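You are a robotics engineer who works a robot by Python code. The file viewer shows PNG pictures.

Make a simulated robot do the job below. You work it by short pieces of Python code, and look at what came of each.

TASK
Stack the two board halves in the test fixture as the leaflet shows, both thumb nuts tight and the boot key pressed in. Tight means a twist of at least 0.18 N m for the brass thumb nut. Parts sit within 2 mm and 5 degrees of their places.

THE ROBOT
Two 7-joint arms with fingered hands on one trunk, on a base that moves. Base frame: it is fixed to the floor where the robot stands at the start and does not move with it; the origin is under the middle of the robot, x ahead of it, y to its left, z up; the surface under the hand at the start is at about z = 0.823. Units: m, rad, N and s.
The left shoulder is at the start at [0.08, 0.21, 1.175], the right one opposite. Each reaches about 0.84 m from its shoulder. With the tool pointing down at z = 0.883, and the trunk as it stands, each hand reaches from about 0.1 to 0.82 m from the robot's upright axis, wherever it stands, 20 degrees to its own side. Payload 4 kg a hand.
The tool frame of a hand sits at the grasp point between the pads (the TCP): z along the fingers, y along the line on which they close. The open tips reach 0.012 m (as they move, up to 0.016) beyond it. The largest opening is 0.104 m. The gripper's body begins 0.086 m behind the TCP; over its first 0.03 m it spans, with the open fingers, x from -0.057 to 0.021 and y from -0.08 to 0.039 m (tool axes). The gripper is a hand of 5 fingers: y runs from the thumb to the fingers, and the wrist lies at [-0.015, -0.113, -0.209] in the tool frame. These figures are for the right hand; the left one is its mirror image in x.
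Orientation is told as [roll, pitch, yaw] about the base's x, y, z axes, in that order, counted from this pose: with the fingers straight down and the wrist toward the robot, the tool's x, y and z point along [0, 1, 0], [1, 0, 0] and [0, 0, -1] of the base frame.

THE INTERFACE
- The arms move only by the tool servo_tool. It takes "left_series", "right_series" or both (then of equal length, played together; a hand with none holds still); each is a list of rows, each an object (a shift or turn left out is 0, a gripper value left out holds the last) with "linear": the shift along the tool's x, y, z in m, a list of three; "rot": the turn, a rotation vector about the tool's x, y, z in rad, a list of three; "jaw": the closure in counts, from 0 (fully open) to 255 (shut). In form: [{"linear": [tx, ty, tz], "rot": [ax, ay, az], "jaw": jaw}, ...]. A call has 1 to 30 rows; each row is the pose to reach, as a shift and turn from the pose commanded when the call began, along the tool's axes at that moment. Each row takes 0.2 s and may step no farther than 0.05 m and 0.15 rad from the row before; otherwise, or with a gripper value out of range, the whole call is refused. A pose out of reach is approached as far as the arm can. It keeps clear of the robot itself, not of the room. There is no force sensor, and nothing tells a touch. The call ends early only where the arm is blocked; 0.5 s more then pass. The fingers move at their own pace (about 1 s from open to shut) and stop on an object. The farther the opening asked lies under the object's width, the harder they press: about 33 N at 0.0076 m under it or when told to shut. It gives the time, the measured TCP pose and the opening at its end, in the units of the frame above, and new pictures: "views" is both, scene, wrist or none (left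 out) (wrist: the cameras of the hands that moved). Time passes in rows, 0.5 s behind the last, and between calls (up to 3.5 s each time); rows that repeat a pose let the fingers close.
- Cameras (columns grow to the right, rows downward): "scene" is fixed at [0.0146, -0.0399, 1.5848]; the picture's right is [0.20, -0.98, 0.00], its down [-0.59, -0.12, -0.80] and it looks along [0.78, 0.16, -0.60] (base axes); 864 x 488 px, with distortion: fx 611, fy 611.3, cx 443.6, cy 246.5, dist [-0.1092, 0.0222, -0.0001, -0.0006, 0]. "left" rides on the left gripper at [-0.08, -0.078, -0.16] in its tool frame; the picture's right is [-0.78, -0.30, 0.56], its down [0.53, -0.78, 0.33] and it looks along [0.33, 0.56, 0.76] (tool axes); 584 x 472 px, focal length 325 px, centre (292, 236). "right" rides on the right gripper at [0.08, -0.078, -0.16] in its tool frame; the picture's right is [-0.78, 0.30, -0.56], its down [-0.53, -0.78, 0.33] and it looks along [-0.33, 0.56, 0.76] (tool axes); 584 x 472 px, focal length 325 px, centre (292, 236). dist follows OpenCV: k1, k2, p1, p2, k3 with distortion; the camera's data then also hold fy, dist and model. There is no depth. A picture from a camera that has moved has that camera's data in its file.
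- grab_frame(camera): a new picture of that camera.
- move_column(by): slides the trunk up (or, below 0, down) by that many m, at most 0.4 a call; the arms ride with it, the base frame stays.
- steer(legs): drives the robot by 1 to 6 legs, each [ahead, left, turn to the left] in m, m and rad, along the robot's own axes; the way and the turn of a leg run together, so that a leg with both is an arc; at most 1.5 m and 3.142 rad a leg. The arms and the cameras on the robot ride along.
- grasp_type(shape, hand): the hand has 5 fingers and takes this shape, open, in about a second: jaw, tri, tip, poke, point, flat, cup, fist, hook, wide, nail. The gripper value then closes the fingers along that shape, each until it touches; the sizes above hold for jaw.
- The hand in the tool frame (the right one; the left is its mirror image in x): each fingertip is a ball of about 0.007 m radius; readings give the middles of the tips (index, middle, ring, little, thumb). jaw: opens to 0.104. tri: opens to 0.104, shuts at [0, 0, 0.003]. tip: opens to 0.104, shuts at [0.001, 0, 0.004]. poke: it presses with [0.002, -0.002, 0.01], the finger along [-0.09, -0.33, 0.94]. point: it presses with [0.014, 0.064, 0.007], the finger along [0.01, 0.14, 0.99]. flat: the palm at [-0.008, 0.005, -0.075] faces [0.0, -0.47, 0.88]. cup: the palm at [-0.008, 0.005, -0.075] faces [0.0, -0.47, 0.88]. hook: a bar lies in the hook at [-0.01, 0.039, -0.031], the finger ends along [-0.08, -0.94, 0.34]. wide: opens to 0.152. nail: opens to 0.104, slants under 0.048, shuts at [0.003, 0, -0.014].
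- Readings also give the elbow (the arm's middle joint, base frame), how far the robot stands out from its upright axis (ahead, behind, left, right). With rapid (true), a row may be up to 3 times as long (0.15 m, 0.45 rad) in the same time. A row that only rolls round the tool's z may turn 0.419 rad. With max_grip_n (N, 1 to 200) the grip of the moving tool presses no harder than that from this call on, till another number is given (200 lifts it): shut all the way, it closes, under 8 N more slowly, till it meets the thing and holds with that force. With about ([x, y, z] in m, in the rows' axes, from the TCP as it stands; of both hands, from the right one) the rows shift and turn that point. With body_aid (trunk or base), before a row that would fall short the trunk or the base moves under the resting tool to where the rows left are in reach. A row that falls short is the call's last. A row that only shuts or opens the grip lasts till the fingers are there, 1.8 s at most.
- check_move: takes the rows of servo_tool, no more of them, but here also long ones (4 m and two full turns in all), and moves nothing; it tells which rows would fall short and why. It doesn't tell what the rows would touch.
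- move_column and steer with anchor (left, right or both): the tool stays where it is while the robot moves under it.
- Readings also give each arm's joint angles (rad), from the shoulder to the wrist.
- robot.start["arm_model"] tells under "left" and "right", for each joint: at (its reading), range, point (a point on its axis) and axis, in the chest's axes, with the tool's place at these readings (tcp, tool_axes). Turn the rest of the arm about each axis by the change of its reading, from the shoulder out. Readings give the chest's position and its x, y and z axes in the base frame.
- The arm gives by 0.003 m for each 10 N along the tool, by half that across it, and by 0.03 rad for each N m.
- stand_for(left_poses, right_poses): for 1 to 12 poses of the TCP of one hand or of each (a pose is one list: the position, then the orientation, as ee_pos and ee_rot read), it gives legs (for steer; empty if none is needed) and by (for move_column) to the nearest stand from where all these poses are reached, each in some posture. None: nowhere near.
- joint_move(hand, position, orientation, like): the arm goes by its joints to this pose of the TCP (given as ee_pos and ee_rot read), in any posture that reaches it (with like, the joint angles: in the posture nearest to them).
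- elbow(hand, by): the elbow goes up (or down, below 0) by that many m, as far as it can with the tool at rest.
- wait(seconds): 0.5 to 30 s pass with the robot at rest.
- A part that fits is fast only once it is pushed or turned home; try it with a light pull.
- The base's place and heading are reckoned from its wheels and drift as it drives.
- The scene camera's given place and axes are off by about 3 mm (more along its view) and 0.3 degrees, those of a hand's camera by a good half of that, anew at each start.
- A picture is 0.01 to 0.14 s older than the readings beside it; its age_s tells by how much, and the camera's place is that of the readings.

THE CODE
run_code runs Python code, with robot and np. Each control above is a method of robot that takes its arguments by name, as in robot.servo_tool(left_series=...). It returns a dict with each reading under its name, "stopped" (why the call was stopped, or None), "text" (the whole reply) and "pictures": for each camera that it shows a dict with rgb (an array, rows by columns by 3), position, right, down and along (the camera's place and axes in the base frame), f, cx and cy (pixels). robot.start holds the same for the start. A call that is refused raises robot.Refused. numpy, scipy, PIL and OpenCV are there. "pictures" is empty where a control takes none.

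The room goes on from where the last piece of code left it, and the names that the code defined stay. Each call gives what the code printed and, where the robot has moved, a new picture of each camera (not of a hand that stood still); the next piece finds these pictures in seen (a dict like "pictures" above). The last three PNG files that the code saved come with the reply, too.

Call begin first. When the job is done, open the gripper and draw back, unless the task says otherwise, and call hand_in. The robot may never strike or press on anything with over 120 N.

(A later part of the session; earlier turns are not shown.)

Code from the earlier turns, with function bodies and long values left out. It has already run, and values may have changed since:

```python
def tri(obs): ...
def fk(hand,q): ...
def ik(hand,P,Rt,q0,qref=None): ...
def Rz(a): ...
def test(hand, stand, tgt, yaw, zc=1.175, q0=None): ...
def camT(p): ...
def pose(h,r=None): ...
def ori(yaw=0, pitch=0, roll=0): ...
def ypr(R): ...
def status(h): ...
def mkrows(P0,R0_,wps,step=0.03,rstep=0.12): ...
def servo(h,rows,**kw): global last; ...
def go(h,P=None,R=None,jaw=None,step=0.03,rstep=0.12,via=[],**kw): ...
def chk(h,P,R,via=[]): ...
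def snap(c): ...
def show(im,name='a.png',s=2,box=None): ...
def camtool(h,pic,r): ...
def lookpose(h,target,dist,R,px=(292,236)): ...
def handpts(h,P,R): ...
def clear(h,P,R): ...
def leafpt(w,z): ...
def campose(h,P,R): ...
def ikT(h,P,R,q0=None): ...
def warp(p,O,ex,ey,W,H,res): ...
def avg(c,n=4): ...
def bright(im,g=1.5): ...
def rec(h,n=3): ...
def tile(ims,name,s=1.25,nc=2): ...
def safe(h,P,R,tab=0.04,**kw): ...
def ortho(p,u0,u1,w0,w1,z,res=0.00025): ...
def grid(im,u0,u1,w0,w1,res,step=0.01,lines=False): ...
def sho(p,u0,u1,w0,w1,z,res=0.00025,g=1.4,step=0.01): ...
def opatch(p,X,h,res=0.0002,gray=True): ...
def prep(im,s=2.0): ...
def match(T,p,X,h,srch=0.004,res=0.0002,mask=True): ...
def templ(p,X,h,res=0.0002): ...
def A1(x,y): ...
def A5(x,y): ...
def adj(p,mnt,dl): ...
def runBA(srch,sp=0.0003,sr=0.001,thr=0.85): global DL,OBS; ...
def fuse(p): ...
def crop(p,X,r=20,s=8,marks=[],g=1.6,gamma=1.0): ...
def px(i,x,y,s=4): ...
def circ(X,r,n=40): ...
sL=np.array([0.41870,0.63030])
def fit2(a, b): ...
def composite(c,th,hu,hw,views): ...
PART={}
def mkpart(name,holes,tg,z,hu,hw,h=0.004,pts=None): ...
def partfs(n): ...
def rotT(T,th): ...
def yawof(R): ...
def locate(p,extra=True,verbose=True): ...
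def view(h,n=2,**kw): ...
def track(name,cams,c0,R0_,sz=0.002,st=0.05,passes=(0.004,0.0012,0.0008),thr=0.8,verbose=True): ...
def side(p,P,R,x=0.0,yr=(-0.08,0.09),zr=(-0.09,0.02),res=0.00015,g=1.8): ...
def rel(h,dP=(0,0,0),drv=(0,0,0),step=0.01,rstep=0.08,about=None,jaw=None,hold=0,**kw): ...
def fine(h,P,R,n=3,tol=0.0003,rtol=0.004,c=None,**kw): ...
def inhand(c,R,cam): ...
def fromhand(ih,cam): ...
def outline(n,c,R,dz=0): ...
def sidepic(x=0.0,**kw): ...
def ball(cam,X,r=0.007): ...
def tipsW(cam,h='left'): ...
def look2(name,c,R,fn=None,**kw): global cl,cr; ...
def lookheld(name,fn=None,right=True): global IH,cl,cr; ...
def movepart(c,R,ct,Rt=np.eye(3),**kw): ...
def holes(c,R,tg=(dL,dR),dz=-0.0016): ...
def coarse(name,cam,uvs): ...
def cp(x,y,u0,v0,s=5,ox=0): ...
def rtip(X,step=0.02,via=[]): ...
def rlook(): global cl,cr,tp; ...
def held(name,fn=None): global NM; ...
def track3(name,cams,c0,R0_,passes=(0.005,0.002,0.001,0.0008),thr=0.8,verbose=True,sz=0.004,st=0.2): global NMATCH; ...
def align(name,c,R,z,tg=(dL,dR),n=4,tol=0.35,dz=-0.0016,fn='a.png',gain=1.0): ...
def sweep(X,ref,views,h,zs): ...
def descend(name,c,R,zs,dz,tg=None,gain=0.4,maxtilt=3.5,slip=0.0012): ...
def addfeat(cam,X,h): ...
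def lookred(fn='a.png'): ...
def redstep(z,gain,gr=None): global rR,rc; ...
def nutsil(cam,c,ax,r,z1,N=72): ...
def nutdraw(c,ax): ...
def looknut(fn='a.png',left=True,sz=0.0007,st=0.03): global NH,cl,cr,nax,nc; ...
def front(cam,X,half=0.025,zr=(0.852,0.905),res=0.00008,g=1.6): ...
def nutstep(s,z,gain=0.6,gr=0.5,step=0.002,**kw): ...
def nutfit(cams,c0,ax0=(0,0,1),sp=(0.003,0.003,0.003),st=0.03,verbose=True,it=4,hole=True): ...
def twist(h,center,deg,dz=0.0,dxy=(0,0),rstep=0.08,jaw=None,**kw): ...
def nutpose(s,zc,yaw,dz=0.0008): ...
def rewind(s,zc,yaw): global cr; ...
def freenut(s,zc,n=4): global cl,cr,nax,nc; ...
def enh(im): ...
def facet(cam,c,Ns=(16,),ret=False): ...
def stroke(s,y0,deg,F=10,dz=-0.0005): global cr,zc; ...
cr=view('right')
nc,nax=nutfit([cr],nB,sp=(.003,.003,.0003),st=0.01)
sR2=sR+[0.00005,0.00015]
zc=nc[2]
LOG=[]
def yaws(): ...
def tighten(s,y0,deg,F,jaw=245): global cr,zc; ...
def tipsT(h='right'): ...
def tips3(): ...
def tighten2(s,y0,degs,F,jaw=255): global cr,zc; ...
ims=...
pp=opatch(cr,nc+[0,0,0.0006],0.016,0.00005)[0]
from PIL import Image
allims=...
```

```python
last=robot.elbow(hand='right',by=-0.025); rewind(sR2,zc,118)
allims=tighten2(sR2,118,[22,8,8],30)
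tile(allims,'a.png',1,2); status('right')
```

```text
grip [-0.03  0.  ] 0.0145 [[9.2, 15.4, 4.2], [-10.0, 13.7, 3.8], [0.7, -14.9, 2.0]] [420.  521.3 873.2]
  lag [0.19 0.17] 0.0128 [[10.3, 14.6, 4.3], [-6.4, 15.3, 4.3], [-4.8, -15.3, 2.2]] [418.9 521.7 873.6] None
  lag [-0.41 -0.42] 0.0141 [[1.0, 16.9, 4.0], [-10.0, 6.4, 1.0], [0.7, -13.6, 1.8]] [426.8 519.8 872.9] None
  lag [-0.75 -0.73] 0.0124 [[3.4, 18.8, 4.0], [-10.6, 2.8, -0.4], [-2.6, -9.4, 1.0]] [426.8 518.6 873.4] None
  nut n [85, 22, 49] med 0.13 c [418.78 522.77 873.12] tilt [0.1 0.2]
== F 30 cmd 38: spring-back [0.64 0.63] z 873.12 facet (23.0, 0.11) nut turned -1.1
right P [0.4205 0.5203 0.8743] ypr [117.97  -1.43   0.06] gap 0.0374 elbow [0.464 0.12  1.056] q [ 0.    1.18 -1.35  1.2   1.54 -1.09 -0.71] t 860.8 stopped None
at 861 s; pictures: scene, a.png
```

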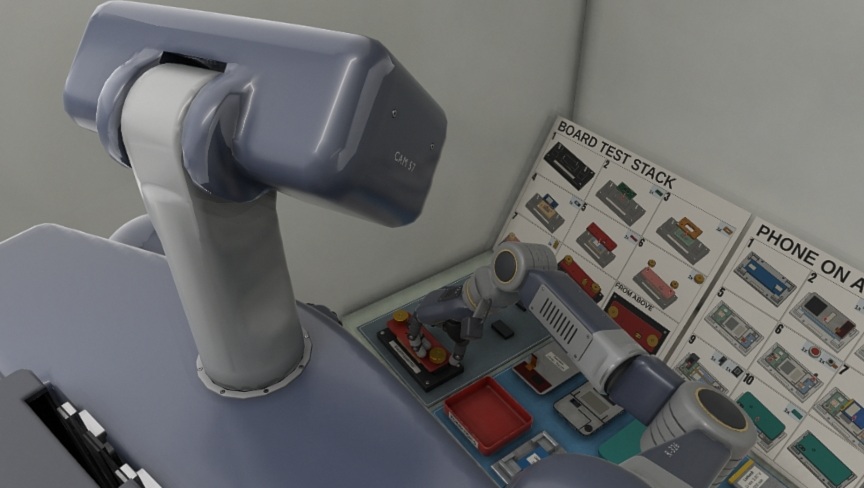

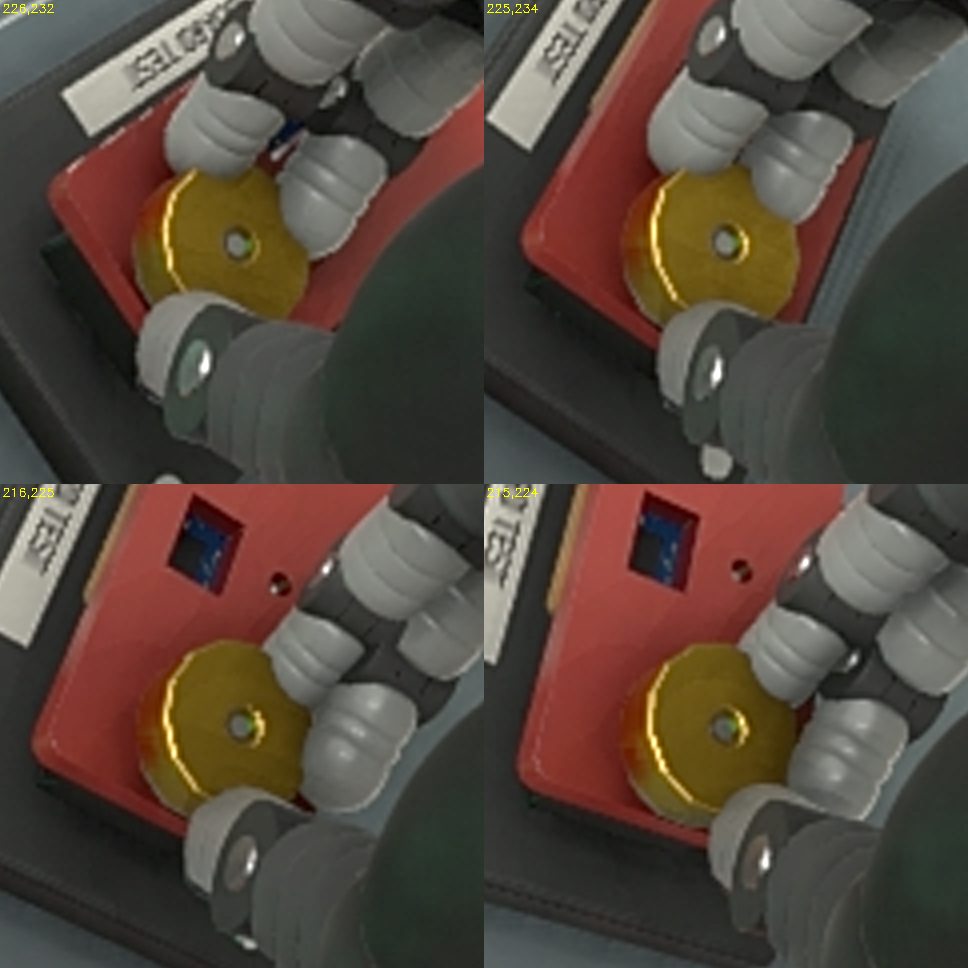

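```python
allims=tighten2(sR2,118,[21],22)
tile(allims+[crop(cr,nc,60,4,gamma=.8)],'a.png',1,3); status('right')
LOGR=list(LOG); zR=zc; print(sL, 'sL2' in globals() and sL2)
```

```text
grip [-0.15 -0.06] 0.0173 [[9.0, 16.1, 3.6], [-8.7, 16.7, 3.8], [1.0, -14.7, 3.0]] [419.9 521.4 873.9]
  lag [0.54 0.49] 0.0167 [[10.2, 16.1, 3.1], [-10.7, 17.1, 4.1], [-5.7, -14.2, 1.2]] [417.7 520.1 873.8] None
  nut n [83, 24, 49] med 0.13 c [418.89 522.86 873.09] tilt [ 0.1 -0.1]
== F 22 cmd 21: spring-back [-0.28 -0.23] z 873.09 facet (23.9, 0.087) nut turned -0.9
right P [0.4202 0.5221 0.8743] ypr [118.15  -1.38   0.11] gap 0.0358 elbow [0.467 0.122 1.058] q [-0.    1.19 -1.35  1.2   1.55 -1.08 -0.71] t 868.3 stopped None
[0.4187 0.6303] False
at 868 s; pictures: scene, a.png
```

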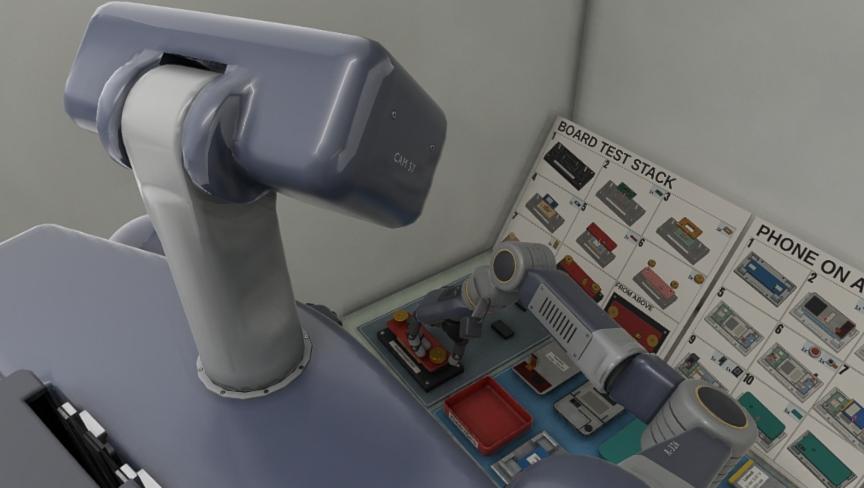

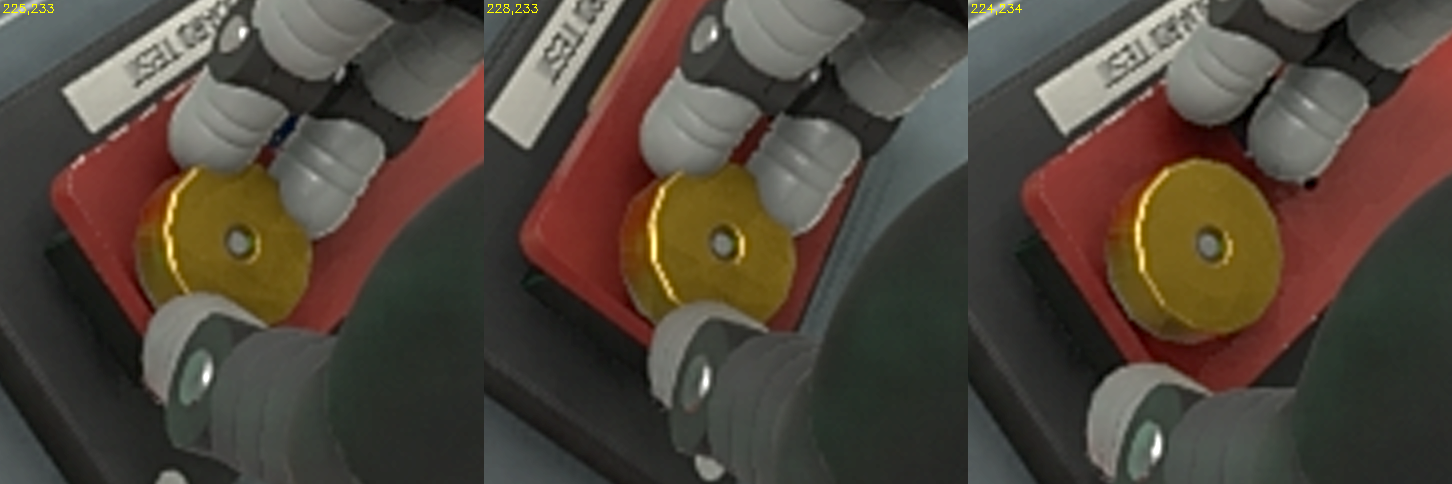

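```python
sL2=np.array([0.4188,0.6307])
P,R=pose('right')
go('right',P+[0,0,0.035],R)
Pn,Rn=nutpose(sL2,0.8729,108)
go('right',Pn+[0,0,0.035],Rn)
cr=view('right'); status('right')
print(Pn, cr['Pv'])
```

```text
 loc right n 10 med err 0.21 TCPv [416.5 632.  908.1] [107.9   -1.5   -0.14] read [416.2 632.2 908.3]
right P [0.4162 0.6322 0.9083] ypr [107.83  -1.6   -0.11] gap 0.0358 elbow [0.439 0.223 1.1  ] q [-0.36  1.33 -1.29  0.8   1.54 -1.01 -0.56] t 870.4 stopped None
[0.4193 0.6292 0.8737] [0.4165 0.632  0.9081]
at 870 s; pictures: scene, right
```

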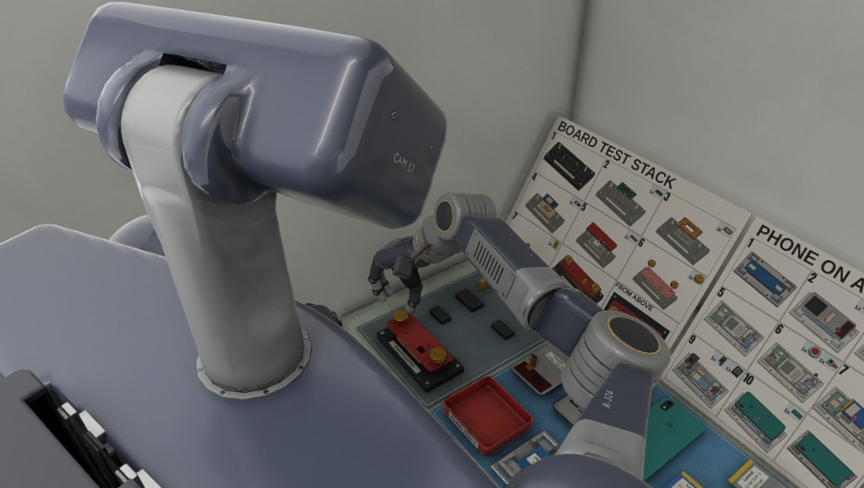

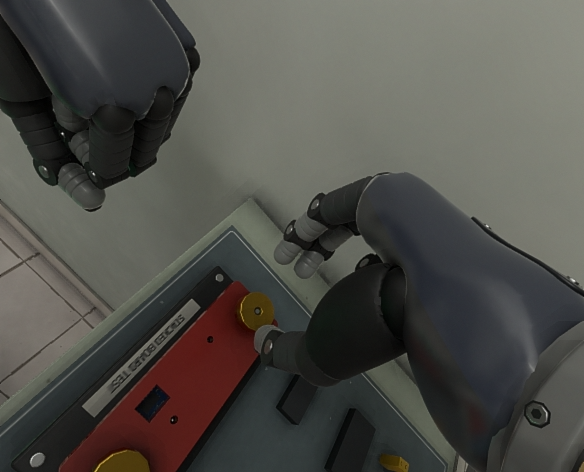

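```python
rel('right',Pn+[0,0,0.012]-cr['Pv'],np.zeros(3),step=0.012)
zc=0.8729
rewind(sL2,zc,108); freenut(sL2,zc,6); zc=nc[2]; LOG=[(0,zc,facet(cr,nc))]; print(LOG)
allims=[]
for F in (20,20):
    allims+=tighten2(sL2,108,[20],F)
tile(allims,'a.png',1,2); status('right')
```

```text
nut n [96, 24, 50] med 0.13 c [418.92 630.85 872.84] tilt [-0.4  0.7]
[(0, np.float64(0.8728390808246956), (23.8, 0.089))]
  grip [0.02 0.  ] 0.0191 [[8.5, 17.5, 3.5], [-8.8, 17.2, 4.0], [-1.0, -15.7, 2.2]] [420.2 628.  873.1]
  lag [0.07 0.12] 0.0169 [[9.4, 17.2, 4.4], [-9.7, 16.0, 3.6], [-2.0, -13.9, 3.3]] [419.2 627.9 873.1] None
  nut n [96, 19, 50] med 0.14 c [418.85 630.85 872.87] tilt [-0.4  0.8]
== F 20 cmd 20: spring-back [-0.18 -0.17] z 872.87 facet (10.6, 0.107) nut turned 13.2
  grip [-0.05 -0.11] 0.0188 [[9.1, 15.0, 4.0], [-9.3, 15.2, 3.0], [0.0, -14.5, 2.4]] [419.3 629.2 873.7]
  lag [0.12 0.06] 0.0175 [[9.8, 15.6, 4.5], [-9.3, 15.2, 3.0], [-4.0, -14.7, 2.0]] [419.  629.3 873.1] None
  nut n [96, 22, 50] med 0.14 c [418.93 630.81 872.79] tilt [-0.6  0.6]
== F 20 cmd 20: spring-back [-0.13 -0.06] z 872.79 facet (9.7, 0.095) nut turned 0.9
right P [0.4199 0.6281 0.8739] ypr [107.77  -1.66   0.06] gap 0.038 elbow [0.436 0.219 1.084] q [-0.36  1.28 -1.31  0.77  1.55 -0.95 -0.61] t 888.5 stopped None
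at 888 s; pictures: scene, right, a.png
```

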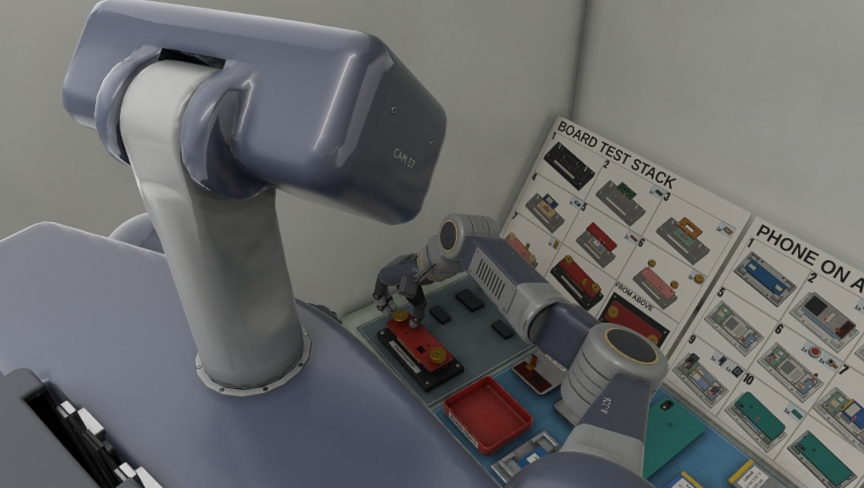

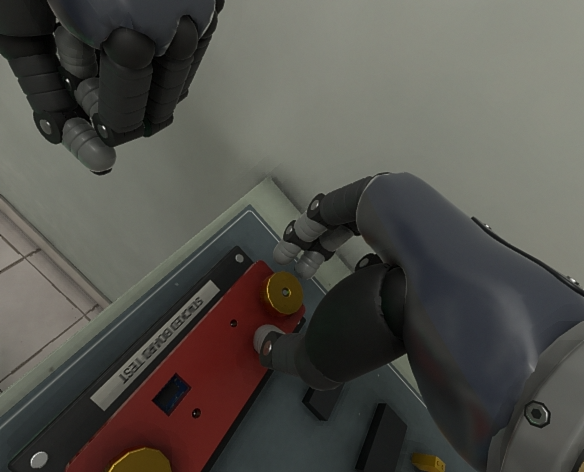

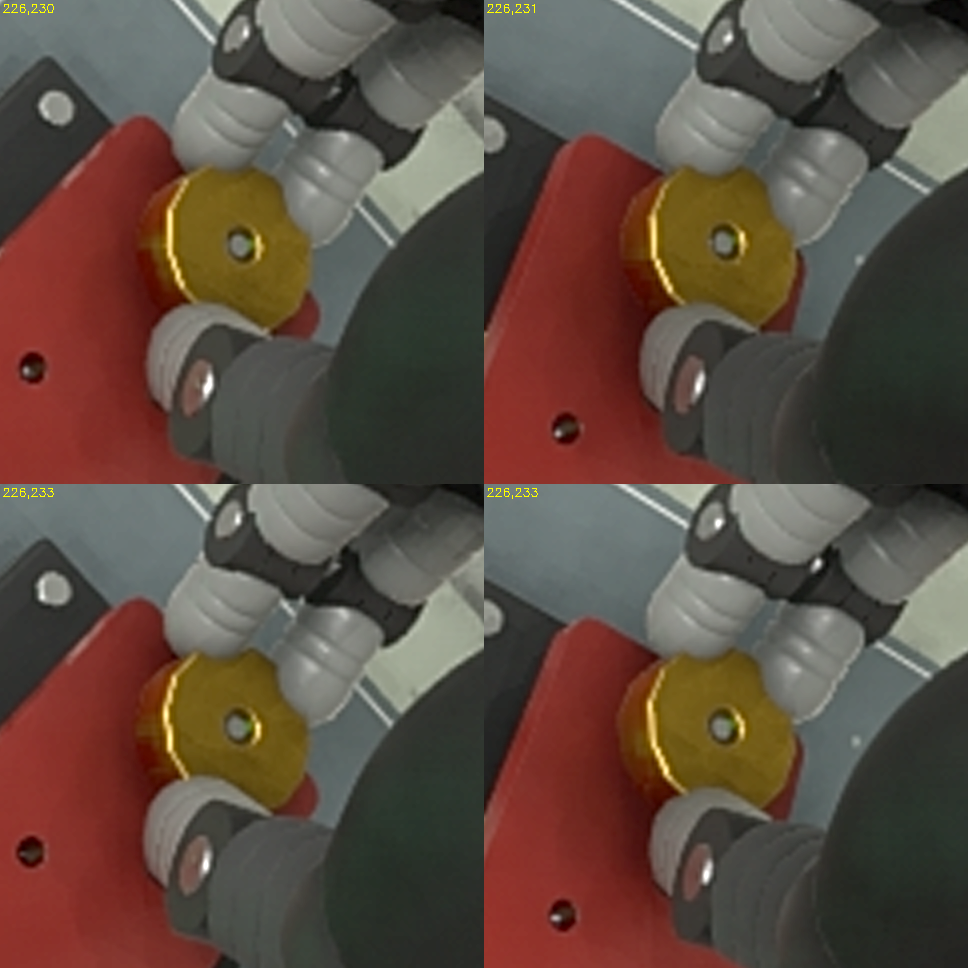

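```python
allims=[]
for F in (26,30,30):
    allims+=tighten2(sL2,108,[22],F)
tile(allims,'a.png',1,2); status('right')
```

```text
grip [-0.07  0.  ] 0.0165 [[8.7, 17.3, 4.4], [-8.8, 16.1, 3.0], [-0.9, -14.1, 3.2]] [420.2 628.4 873.4]
  lag [0.42 0.4 ] 0.0147 [[10.1, 14.8, 4.0], [-9.8, 16.4, 4.2], [-4.2, -14.1, 1.9]] [419.2 628.7 873.2] None
  nut n [96, 23, 50] med 0.13 c [418.87 630.81 872.82] tilt [-0.5  0.8]
== F 26 cmd 22: spring-back [-0.11 -0.11] z 872.82 facet (7.1, 0.095) nut turned 2.6
  grip [-0.09 -0.11] 0.0178 [[9.7, 16.8, 3.2], [-9.8, 15.7, 3.0], [0.2, -14.3, 2.0]] [421.  628.5 874.1]
  lag [0.07 0.11] 0.0158 [[10.2, 16.2, 2.6], [-8.0, 16.2, 3.5], [-3.5, -13.4, 1.6]] [419.8 628.6 873.6] None
  nut n [96, 23, 50] med 0.13 c [418.91 630.82 872.9 ] tilt [-0.4  0.6]
== F 30 cmd 22: spring-back [-0.09 -0.06] z 872.90 facet (6.7, 0.099) nut turned 0.4
  grip [0.01 0.  ] 0.019 [[7.7, 15.4, 3.5], [-10.3, 15.5, 2.6], [-0.3, -15.9, 1.2]] [419.  628.4 873.4]
  lag [0.47 0.4 ] 0.0158 [[10.0, 13.9, 3.5], [-11.2, 15.8, 3.0], [-4.1, -13.8, 2.6]] [417.2 628.3 873. ] None
  nut n [96, 21, 50] med 0.13 c [418.84 630.66 872.95] tilt [-0.2  0.7]
== F 30 cmd 22: spring-back [-0.26 -0.17] z 872.95 facet (22.9, 0.084) nut turned 9.5
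right P [0.4174 0.6294 0.874 ] ypr [107.72  -1.32   0.11] gap 0.038 elbow [0.435 0.22  1.09 ] q [-0.36  1.3  -1.35  0.78  1.58 -0.94 -0.6 ] t 912.2 stopped None
at 912 s; pictures: scene, a.png
```

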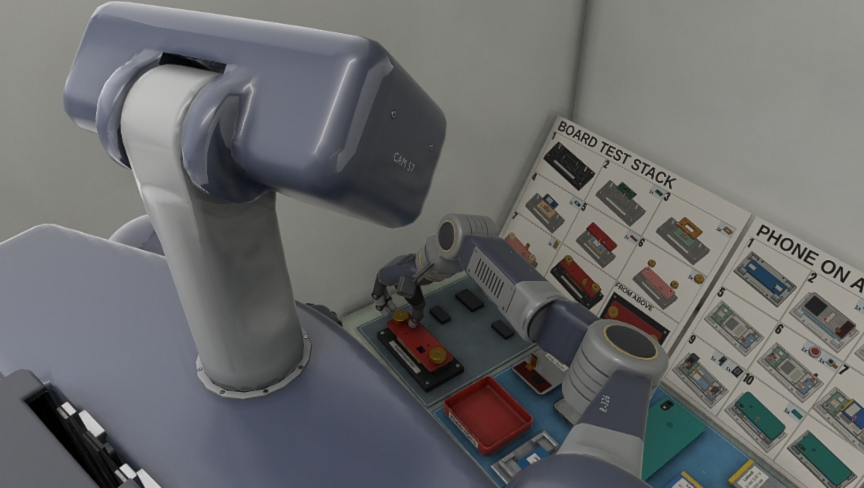

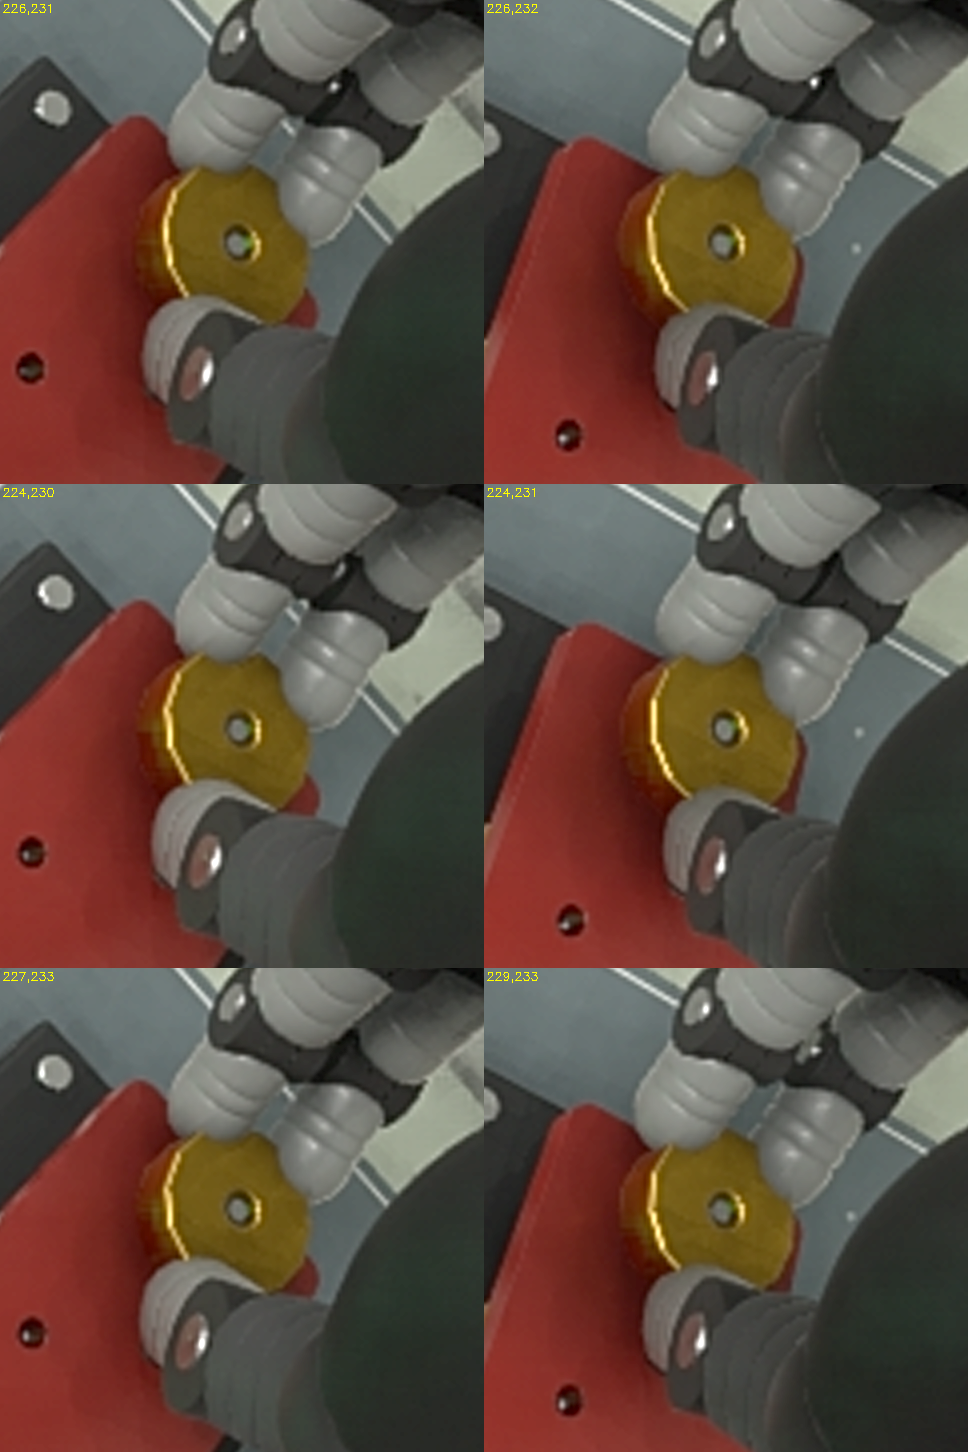

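```python
allims=[]
last=robot.elbow(hand='right',by=-0.02); rewind(sL2,zc,108)
for F in (30,30):
    allims+=tighten2(sL2,108,[22],F)
tile(allims,'a.png',1,2); status('right')
```

```text
grip [0.18 0.29] 0.0164 [[7.8, 15.0, 4.3], [-8.5, 17.2, 4.2], [0.3, -13.6, 2.1]] [418.3 628.2 873.3]
  lag [0.17 0.06] 0.016 [[8.1, 14.3, 2.5], [-9.0, 18.0, 3.6], [-5.4, -14.2, 1.5]] [416.3 628.5 873.1] None
  nut n [95, 23, 50] med 0.14 c [418.84 630.65 872.86] tilt [-0.7  0.9]
== F 30 cmd 22: spring-back [-0.28 -0.23] z 872.86 facet (21.4, 0.073) nut turned 1.5
  grip [-0.1  -0.11] 0.0164 [[9.3, 15.8, 4.5], [-10.5, 16.1, 3.2], [1.2, -14.7, 3.7]] [419.9 629.2 873.5]
  lag [-0.15 -0.17] 0.0139 [[10.9, 14.5, 2.4], [-4.9, 15.9, 3.8], [-3.0, -15.6, 1.7]] [420.  629.6 873.6] None
  nut n [93, 19, 50] med 0.12 c [418.87 630.78 872.85] tilt [-0.2  0.8]
== F 30 cmd 22: spring-back [0.13 0.17] z 872.85 facet (22.8, 0.095) nut turned -1.4
right P [0.419  0.6296 0.8749] ypr [108.46  -1.49   0.11] gap 0.0396 elbow [0.437 0.22  1.082] q [-0.36  1.27 -1.27  0.77  1.52 -0.98 -0.62] t 928.8 stopped None
at 929 s; pictures: scene, a.png
```

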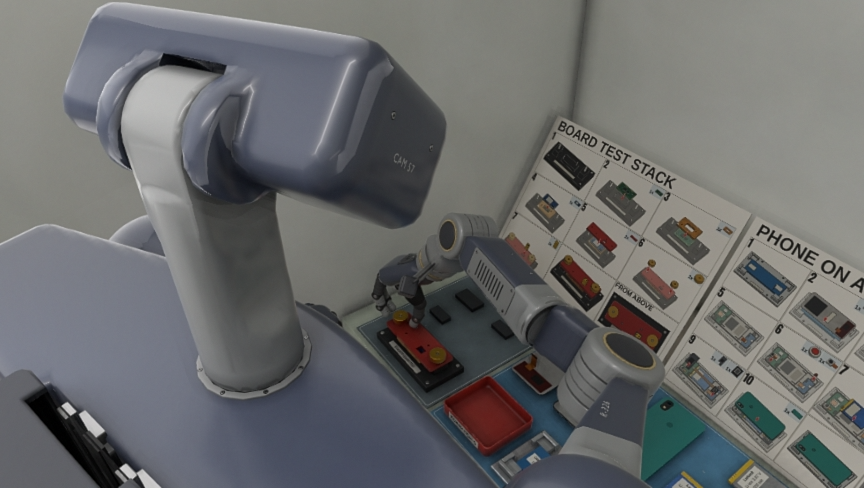

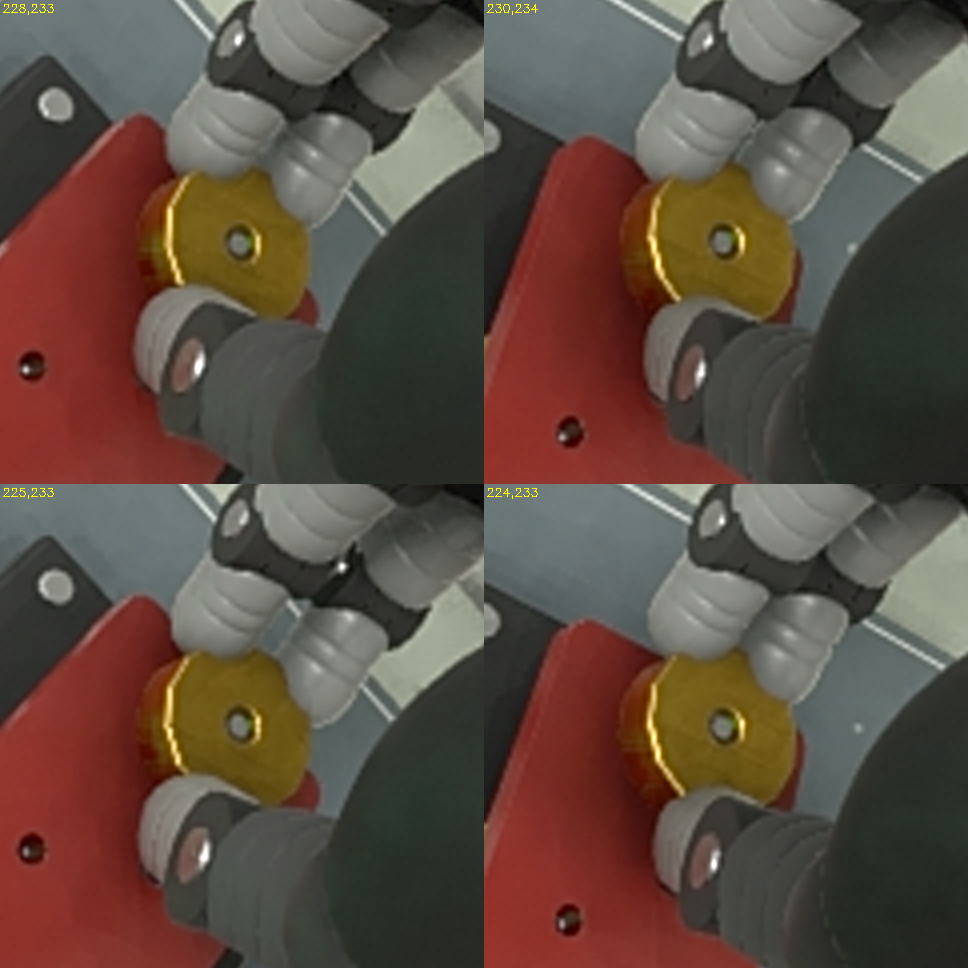

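```python
servo('right',[{'jaw':245}]*4,max_grip_n=10)
cr=view('right',verbose=False);z0=cr['Pv'][2];r0=pose('right')[0][2];print(z0,r0,tips3());cmd=0;ims=[]
for i in range(4):
    rel('right',np.array([0,0,0.002]),np.zeros(3),step=0.002);cmd+=0.002
    cr=view('right',verbose=False);cl=view('left',verbose=False)
    lag=cmd-(cr['Pv'][2]-z0);print('cmd %.1f rise %.2f (read %.2f) lag %.2f -> %.1f N'%(cmd*1000,(cr['Pv'][2]-z0)*1000,(pose('right')[0][2]-r0)*1000,lag*1000,lag/0.0003),last['right_finger_gap'],tips3(),last['stopped'])
    ims.append(crop(cl,nc-[0,0,0.003],45,5,gamma=.8))
    if cr['Pv'][2]-z0>0.004 or lag>0.006: break
za=cr['Pv'][2]
servo('right',[{'jaw':163}]*3)
cr=view('right',verbose=False);print('after opening rise %.2f, spring-back %.2f'%((cr['Pv'][2]-z0)*1000,(cr['Pv'][2]-za)*1000))
tile(ims,'a.png',1,2)
```

```text
0.8739602923017289 0.8748 [[8.8, 15.4, 3.9], [-9.1, 15.8, 3.8], [0.0, -16.1, 1.6]]
cmd 2.0 rise 0.34 (read 1.10) lag 1.66 -> 5.5 N 0.0195 [[8.8, 15.4, 3.9], [-9.1, 15.8, 3.8], [0.0, -16.1, 1.6]] None
cmd 4.0 rise 0.78 (read 1.50) lag 3.22 -> 10.7 N 0.0195 [[8.8, 15.4, 3.9], [-9.3, 17.6, 3.9], [0.0, -16.1, 1.6]] None
cmd 6.0 rise 1.22 (read 0.70) lag 4.78 -> 15.9 N 0.0195 [[8.5, 16.6, 4.0], [-9.3, 17.6, 3.9], [0.3, -15.8, 1.7]] None
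cmd 8.0 rise 7.72 (read 7.40) lag 0.28 -> 0.9 N 0.0186 [[9.1, 12.1, 3.5], [-8.8, 15.3, 3.8], [-0.2, -11.1, 1.4]] None
after opening rise 7.33, spring-back -0.39
at 934 s; pictures: scene, right, a.png
```

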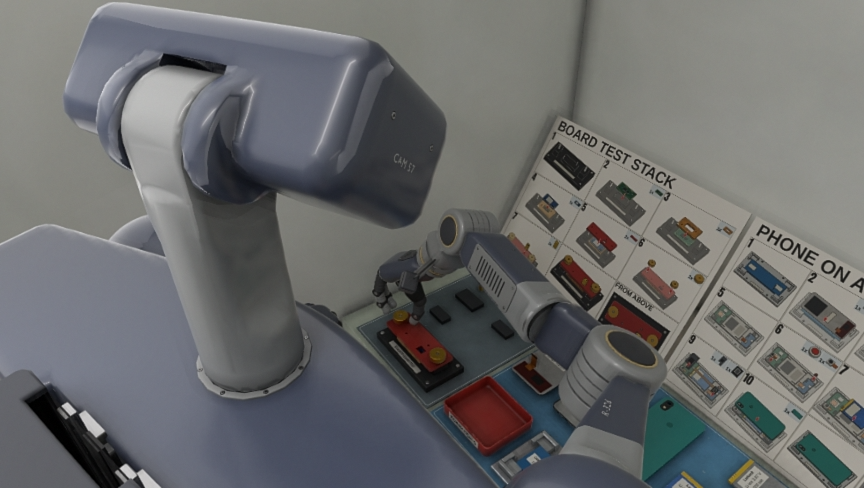

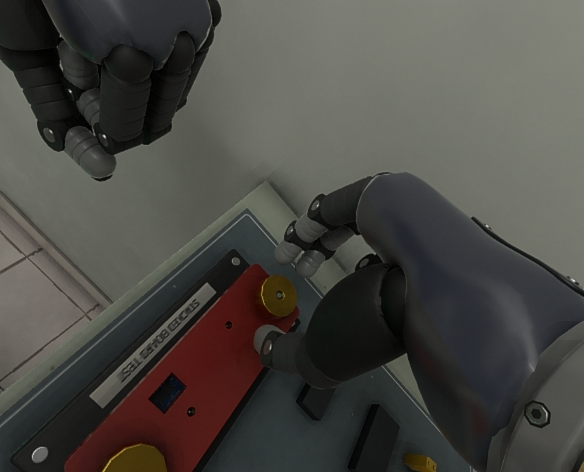

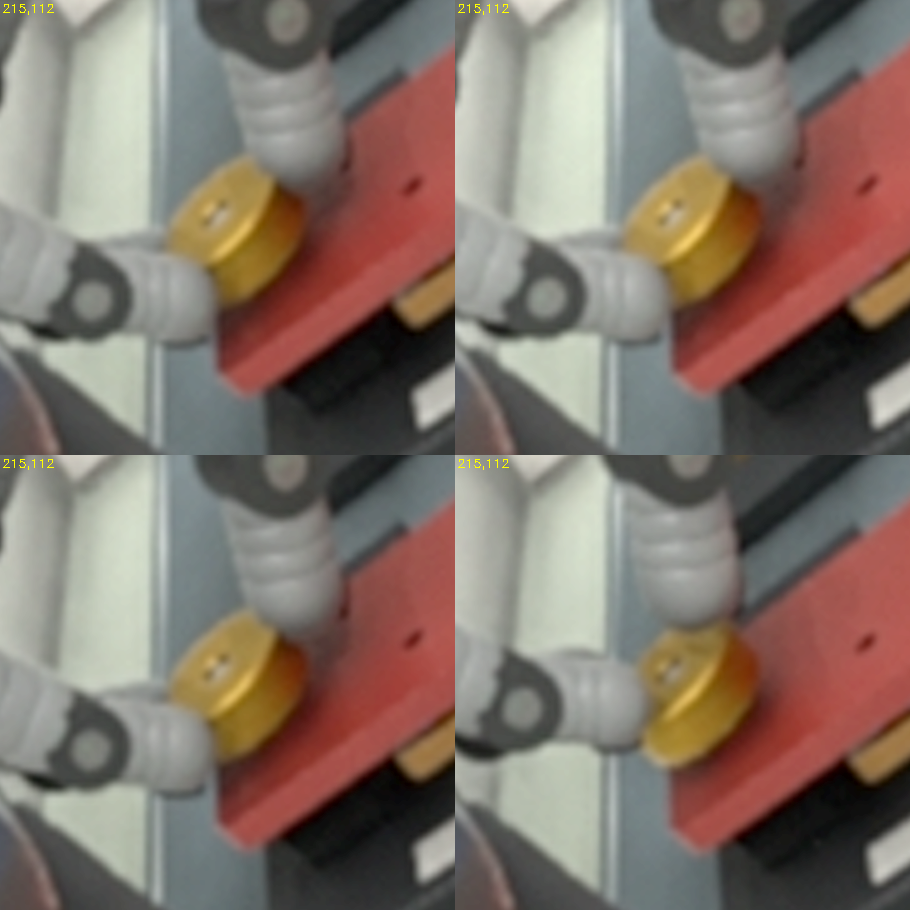

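```python
freenut(sL2,0.8729,6); print(facet(cr,nc))
P,R=pose('right'); go('right',P+[0,0,0.04],R); status('right')
print(last['trunk travel left (down, up)'],last['chest position'],last['robot x, y, heading'])
```

```text
nut n [96, 17, 50] med 0.11 c [418.91 630.77 872.89] tilt [-0.6  0.9]
(21.3, 0.094)
right P [0.4208 0.627  0.9216] ypr [108.18  -1.6    0.  ] gap 0.0377 elbow [0.443 0.218 1.102] q [-0.34  1.34 -1.24  0.82  1.51 -1.05 -0.56] t 934.7 stopped None
[-0.55, 0.29] [0.2053, 0.1354, 1.175] [0.2036, 0.1374, -0.44]
at 935 s; pictures: scene, right
```

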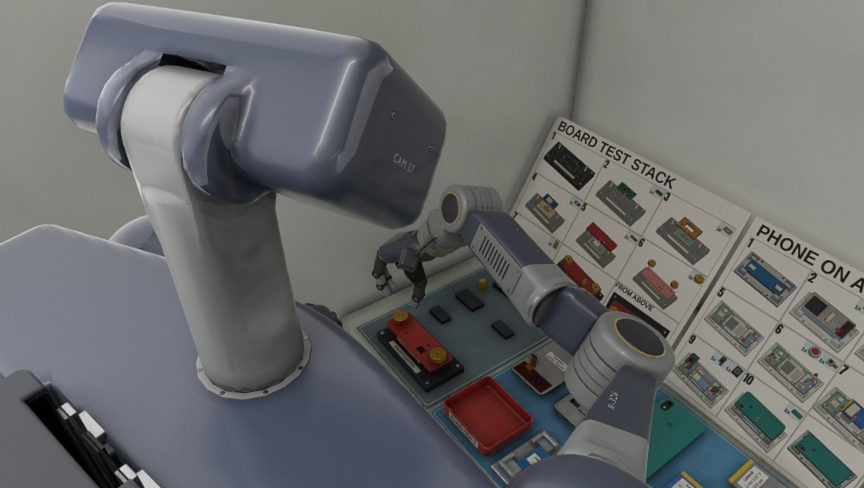

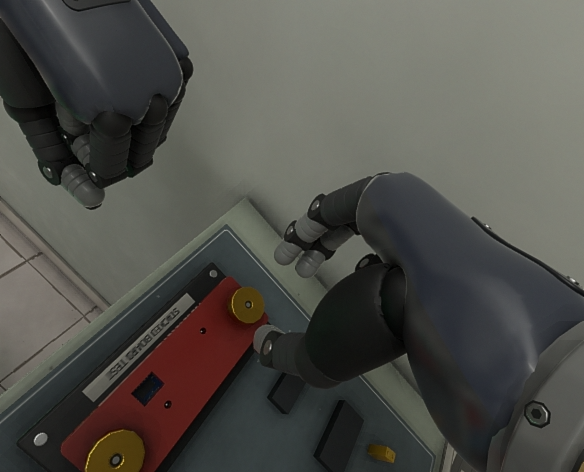

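```python
KEY=np.array([0.6106,0.6466,0.8451]); WIN=np.array([0.4087,0.5547])
for yaw,p,r in [(96.5,0,0),(96.5,-10,0),(96.5,-20,0),(96.5,0,10),(96.5,0,-10),(6.5,0,0),(51,0,0)]:
    R=ori(yaw,p,r);P=KEY+[0,0,0.0]
    print(yaw,p,r,clear('right',P,R),chk('right',P,R,via=[(P+[-0.05,-0.02,0.07],R)])[:330]);print()
for yaw,p,r in [(0,0,0),(0,-10,0),(0,-20,0),(0,10,0),(0,0,10),(0,0,-10),(90,0,0)]:
    R=ori(yaw,p,r);P=np.r_[WIN,0.876]
    print(yaw,p,r,chk('right',P,R,via=[(P+[0,0,0.05],ori(60)),(P+[0,0,0.04],R)])[:330]);print()
```

```text
96.5 0 0 {'leaf': 0.033, 'wall': 0.015, 'table': 0.009} right hand would fall short: row 4, 5 (row 4: joint 4 at its end (1 is at the shoulder); short by 0.044 m and 0.0 rad; no clear posture reaches the last pose from here; it does with the base 0.071 m ahead and 0.071 to the left and the trunk moved by -0.15; with body_aid the robot looks for a place from which the rows are in reac

96.5 -10 0 {'leaf': 0.029, 'wall': 0.015, 'table': -0.003} right hand would fall short: row 4, 5 (row 4: joint 4 at its end (1 is at the shoulder); short by 0.013 m and 0.0 rad; no clear posture reaches the last pose from here; it does with the base 0.1 m ahead and 0.0 to the left; with body_aid the robot looks for a place from which the rows are in reach)
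right fingertips at the last p

96.5 -20 0 {'leaf': 0.025, 'wall': 0.016, 'table': -0.013} right hand would fall short: row 5 (row 5: joint 4 at its end (1 is at the shoulder); short by 0.044 m and 0.0 rad; no clear posture reaches the last pose from here; it does with the base 0.1 m ahead and 0.0 to the left; with body_aid the robot looks for a place from which the rows are in reach)
right fingertips at the last pose

96.5 0 10 {'leaf': 0.032, 'wall': 0.014, 'table': -0.001} right hand would fall short: row 3, 4, 5 (row 3: joint 4 at its end (1 is at the shoulder); short by 0.035 m and 0.07 rad; no clear posture reaches the last pose from here; it does with the base 0.2 m ahead and 0.0 to the left; with body_aid the robot looks for a place from which the rows are in reach)
right fingertips at the la

96.5 0 -10 {'leaf': 0.036, 'wall': 0.015, 'table': 0.005} right hand would fall short: row 4, 5 (row 4: joint 4 at its end (1 is at the shoulder); short by 0.004 m and 0.0 rad; no clear posture reaches the last pose from here; it does with the base 0.1 m ahead and 0.0 to the left; with body_aid the robot looks for a place from which the rows are in reach)
right fingertips at the last p

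6.5 0 0 {'leaf': 0.019, 'wall': -0.003, 'table': 0.009} right hand would fall short: row 13, 14 (row 13: joint 4 at its end (1 is at the shoulder); short by 0.034 m and 0.0 rad; no clear posture reaches the last pose from here; it does with the base 0.071 m ahead and 0.071 to the left; with body_aid the robot looks for a place from which the rows are in reach)
right fingertips at the

51 0 0 {'leaf': 0.009, 'wall': 0.023, 'table': 0.009} right hand would fall short: row 9 (row 9: joint 4 at its end (1 is at the shoulder); short by 0.021 m and 0.0 rad; no clear posture reaches the last pose from here; it does with the base 0.1 m ahead and 0.0 to the left; it does with the tool turned by [0.07, -0.524, 0.0] rad about the base axes; with body_aid the robot looks fo

0 0 0 every row is in reach
right fingertips at the last pose, as now bent (base frame): [[0.7, 0.124, 0.873], [0.689, 0.112, 0.873], [0.653, 0.122, 0.933], [0.645, 0.116, 0.939], [0.656, 0.154, 0.874]]

0 -10 0 every row is in reach
right fingertips at the last pose, as now bent (base frame): [[0.7, 0.124, 0.877], [0.689, 0.112, 0.877], [0.646, 0.129, 0.931], [0.637, 0.123, 0.936], [0.656, 0.154, 0.869]]

0 -20 0 every row is in reach
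right fingertips at the last pose, as now bent (base frame): [[0.7, 0.125, 0.882], [0.688, 0.112, 0.882], [0.64, 0.135, 0.927], [0.629, 0.13, 0.932], [0.657, 0.153, 0.865]]

0 10 0 every row is in reach
right fingertips at the last pose, as now bent (base frame): [[0.699, 0.125, 0.868], [0.688, 0.113, 0.868], [0.661, 0.116, 0.933], [0.653, 0.108, 0.939], [0.655, 0.154, 0.878]]

0 0 10 every row is in reach
right fingertips at the last pose, as now bent (base frame): [[0.7, 0.125, 0.874], [0.689, 0.113, 0.871], [0.647, 0.116, 0.927], [0.638, 0.108, 0.931], [0.656, 0.155, 0.874]]

0 0 -10 every row is in reach
right fingertips at the last pose, as now bent (base frame): [[0.699, 0.124, 0.871], [0.688, 0.111, 0.874], [0.66, 0.13, 0.936], [0.652, 0.124, 0.944], [0.655, 0.154, 0.874]]

90 0 0 every row is in reach
right fingertips at the last pose, as now bent (base frame): [[0.687, 0.161, 0.873], [0.7, 0.149, 0.873], [0.689, 0.114, 0.933], [0.696, 0.105, 0.939], [0.657, 0.116, 0.874]]
at 935 s; pictures: scene
```

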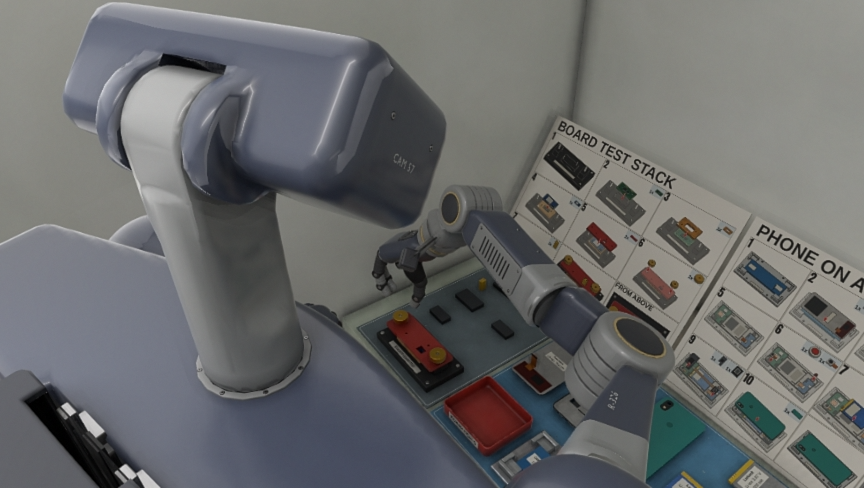

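```python
import re
def short(t): 
    m=re.search(r'short by [0-9.]+ m and [0-9.]+ rad',t);return 'OK' if t.startswith('every') else t[30:60]+m.group(0) if m else t[:80]
for yaw,p,r in [(96.5,0,-15),(96.5,0,-20),(96.5,0,-25),(96.5,-4,-20)]:
    R=ori(yaw,p,r);P=KEY+[0,0,0.0]
    print(yaw,p,r,clear('right',P,R),short(chk('right',P,R,via=[(P+[-0.03,-0.02,0.06],R)])),np.round(ikT('right',P,R)[0],2))
for yaw,p,r in [(0,0,-15),(0,0,-20),(0,0,-25)]:
    R=ori(yaw,p,r);P=np.r_[WIN,0.874]
    print(yaw,p,r,short(chk('right',P,R,via=[(P+[0,0,0.05],ori(60,0,r)),(P+[0,0,0.04],R)])))
print(last['stands out'])
for k in PART: print(k, {a:(np.shape(b) if hasattr(b,'__len__') else b) for a,b in PART[k].items()} if isinstance(PART[k],dict) else type(PART[k]))
print([ (j['range']) for j in robot.start['arm_model']['right']['joints']] if 'joints' in robot.start['arm_model']['right'] else robot.start['arm_model']['right'])
```

```text
96.5 0 -15 {'leaf': 0.038, 'wall': 0.015, 'table': 0.003} ow 6 (row 6: joint 4 at its enshort by 0.033 m and 0.0 rad [-0.56  1.34 -1.15  0.05  1.55 -0.71 -1.08]
96.5 0 -20 {'leaf': 0.041, 'wall': 0.015, 'table': 0.002} ow 6 (row 6: joint 4 at its enshort by 0.015 m and 0.0 rad [-0.58  1.34 -1.19  0.05  1.53 -0.67 -1.07]
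96.5 0 -25 {'leaf': 0.043, 'wall': 0.015, 'table': -0.0} OK [-0.59  1.33 -1.24  0.05  1.5  -0.62 -1.04]
96.5 -4 -20 {'leaf': 0.039, 'wall': 0.016, 'table': -0.003} ow 6 (row 6: joint 4 at its enshort by 0.004 m and 0.0 rad [-0.56  1.33 -1.15  0.05  1.59 -0.64 -1.14]
0 0 -15 OK
0 0 -20 OK
0 0 -25 OK
[0.527, 0.27, 0.407, 0.292]
Traceback (most recent call last):
  File "code122", line 11, in <module>
    for k in PART: print(k, {a:(np.shape(b) if hasattr(b,'__len__') else b) for a,b in PART[k].items()} if isinstance(PART[k],dict) else type(PART[k]))
                                ~~~~~~~~^^^
ValueError: setting an array element with a sequence. The requested array has an inhomogeneous shape after 2 dimensions. The detected shape was (49, 3) + inhomogeneous part.
at 935 s; pictures: scene
```

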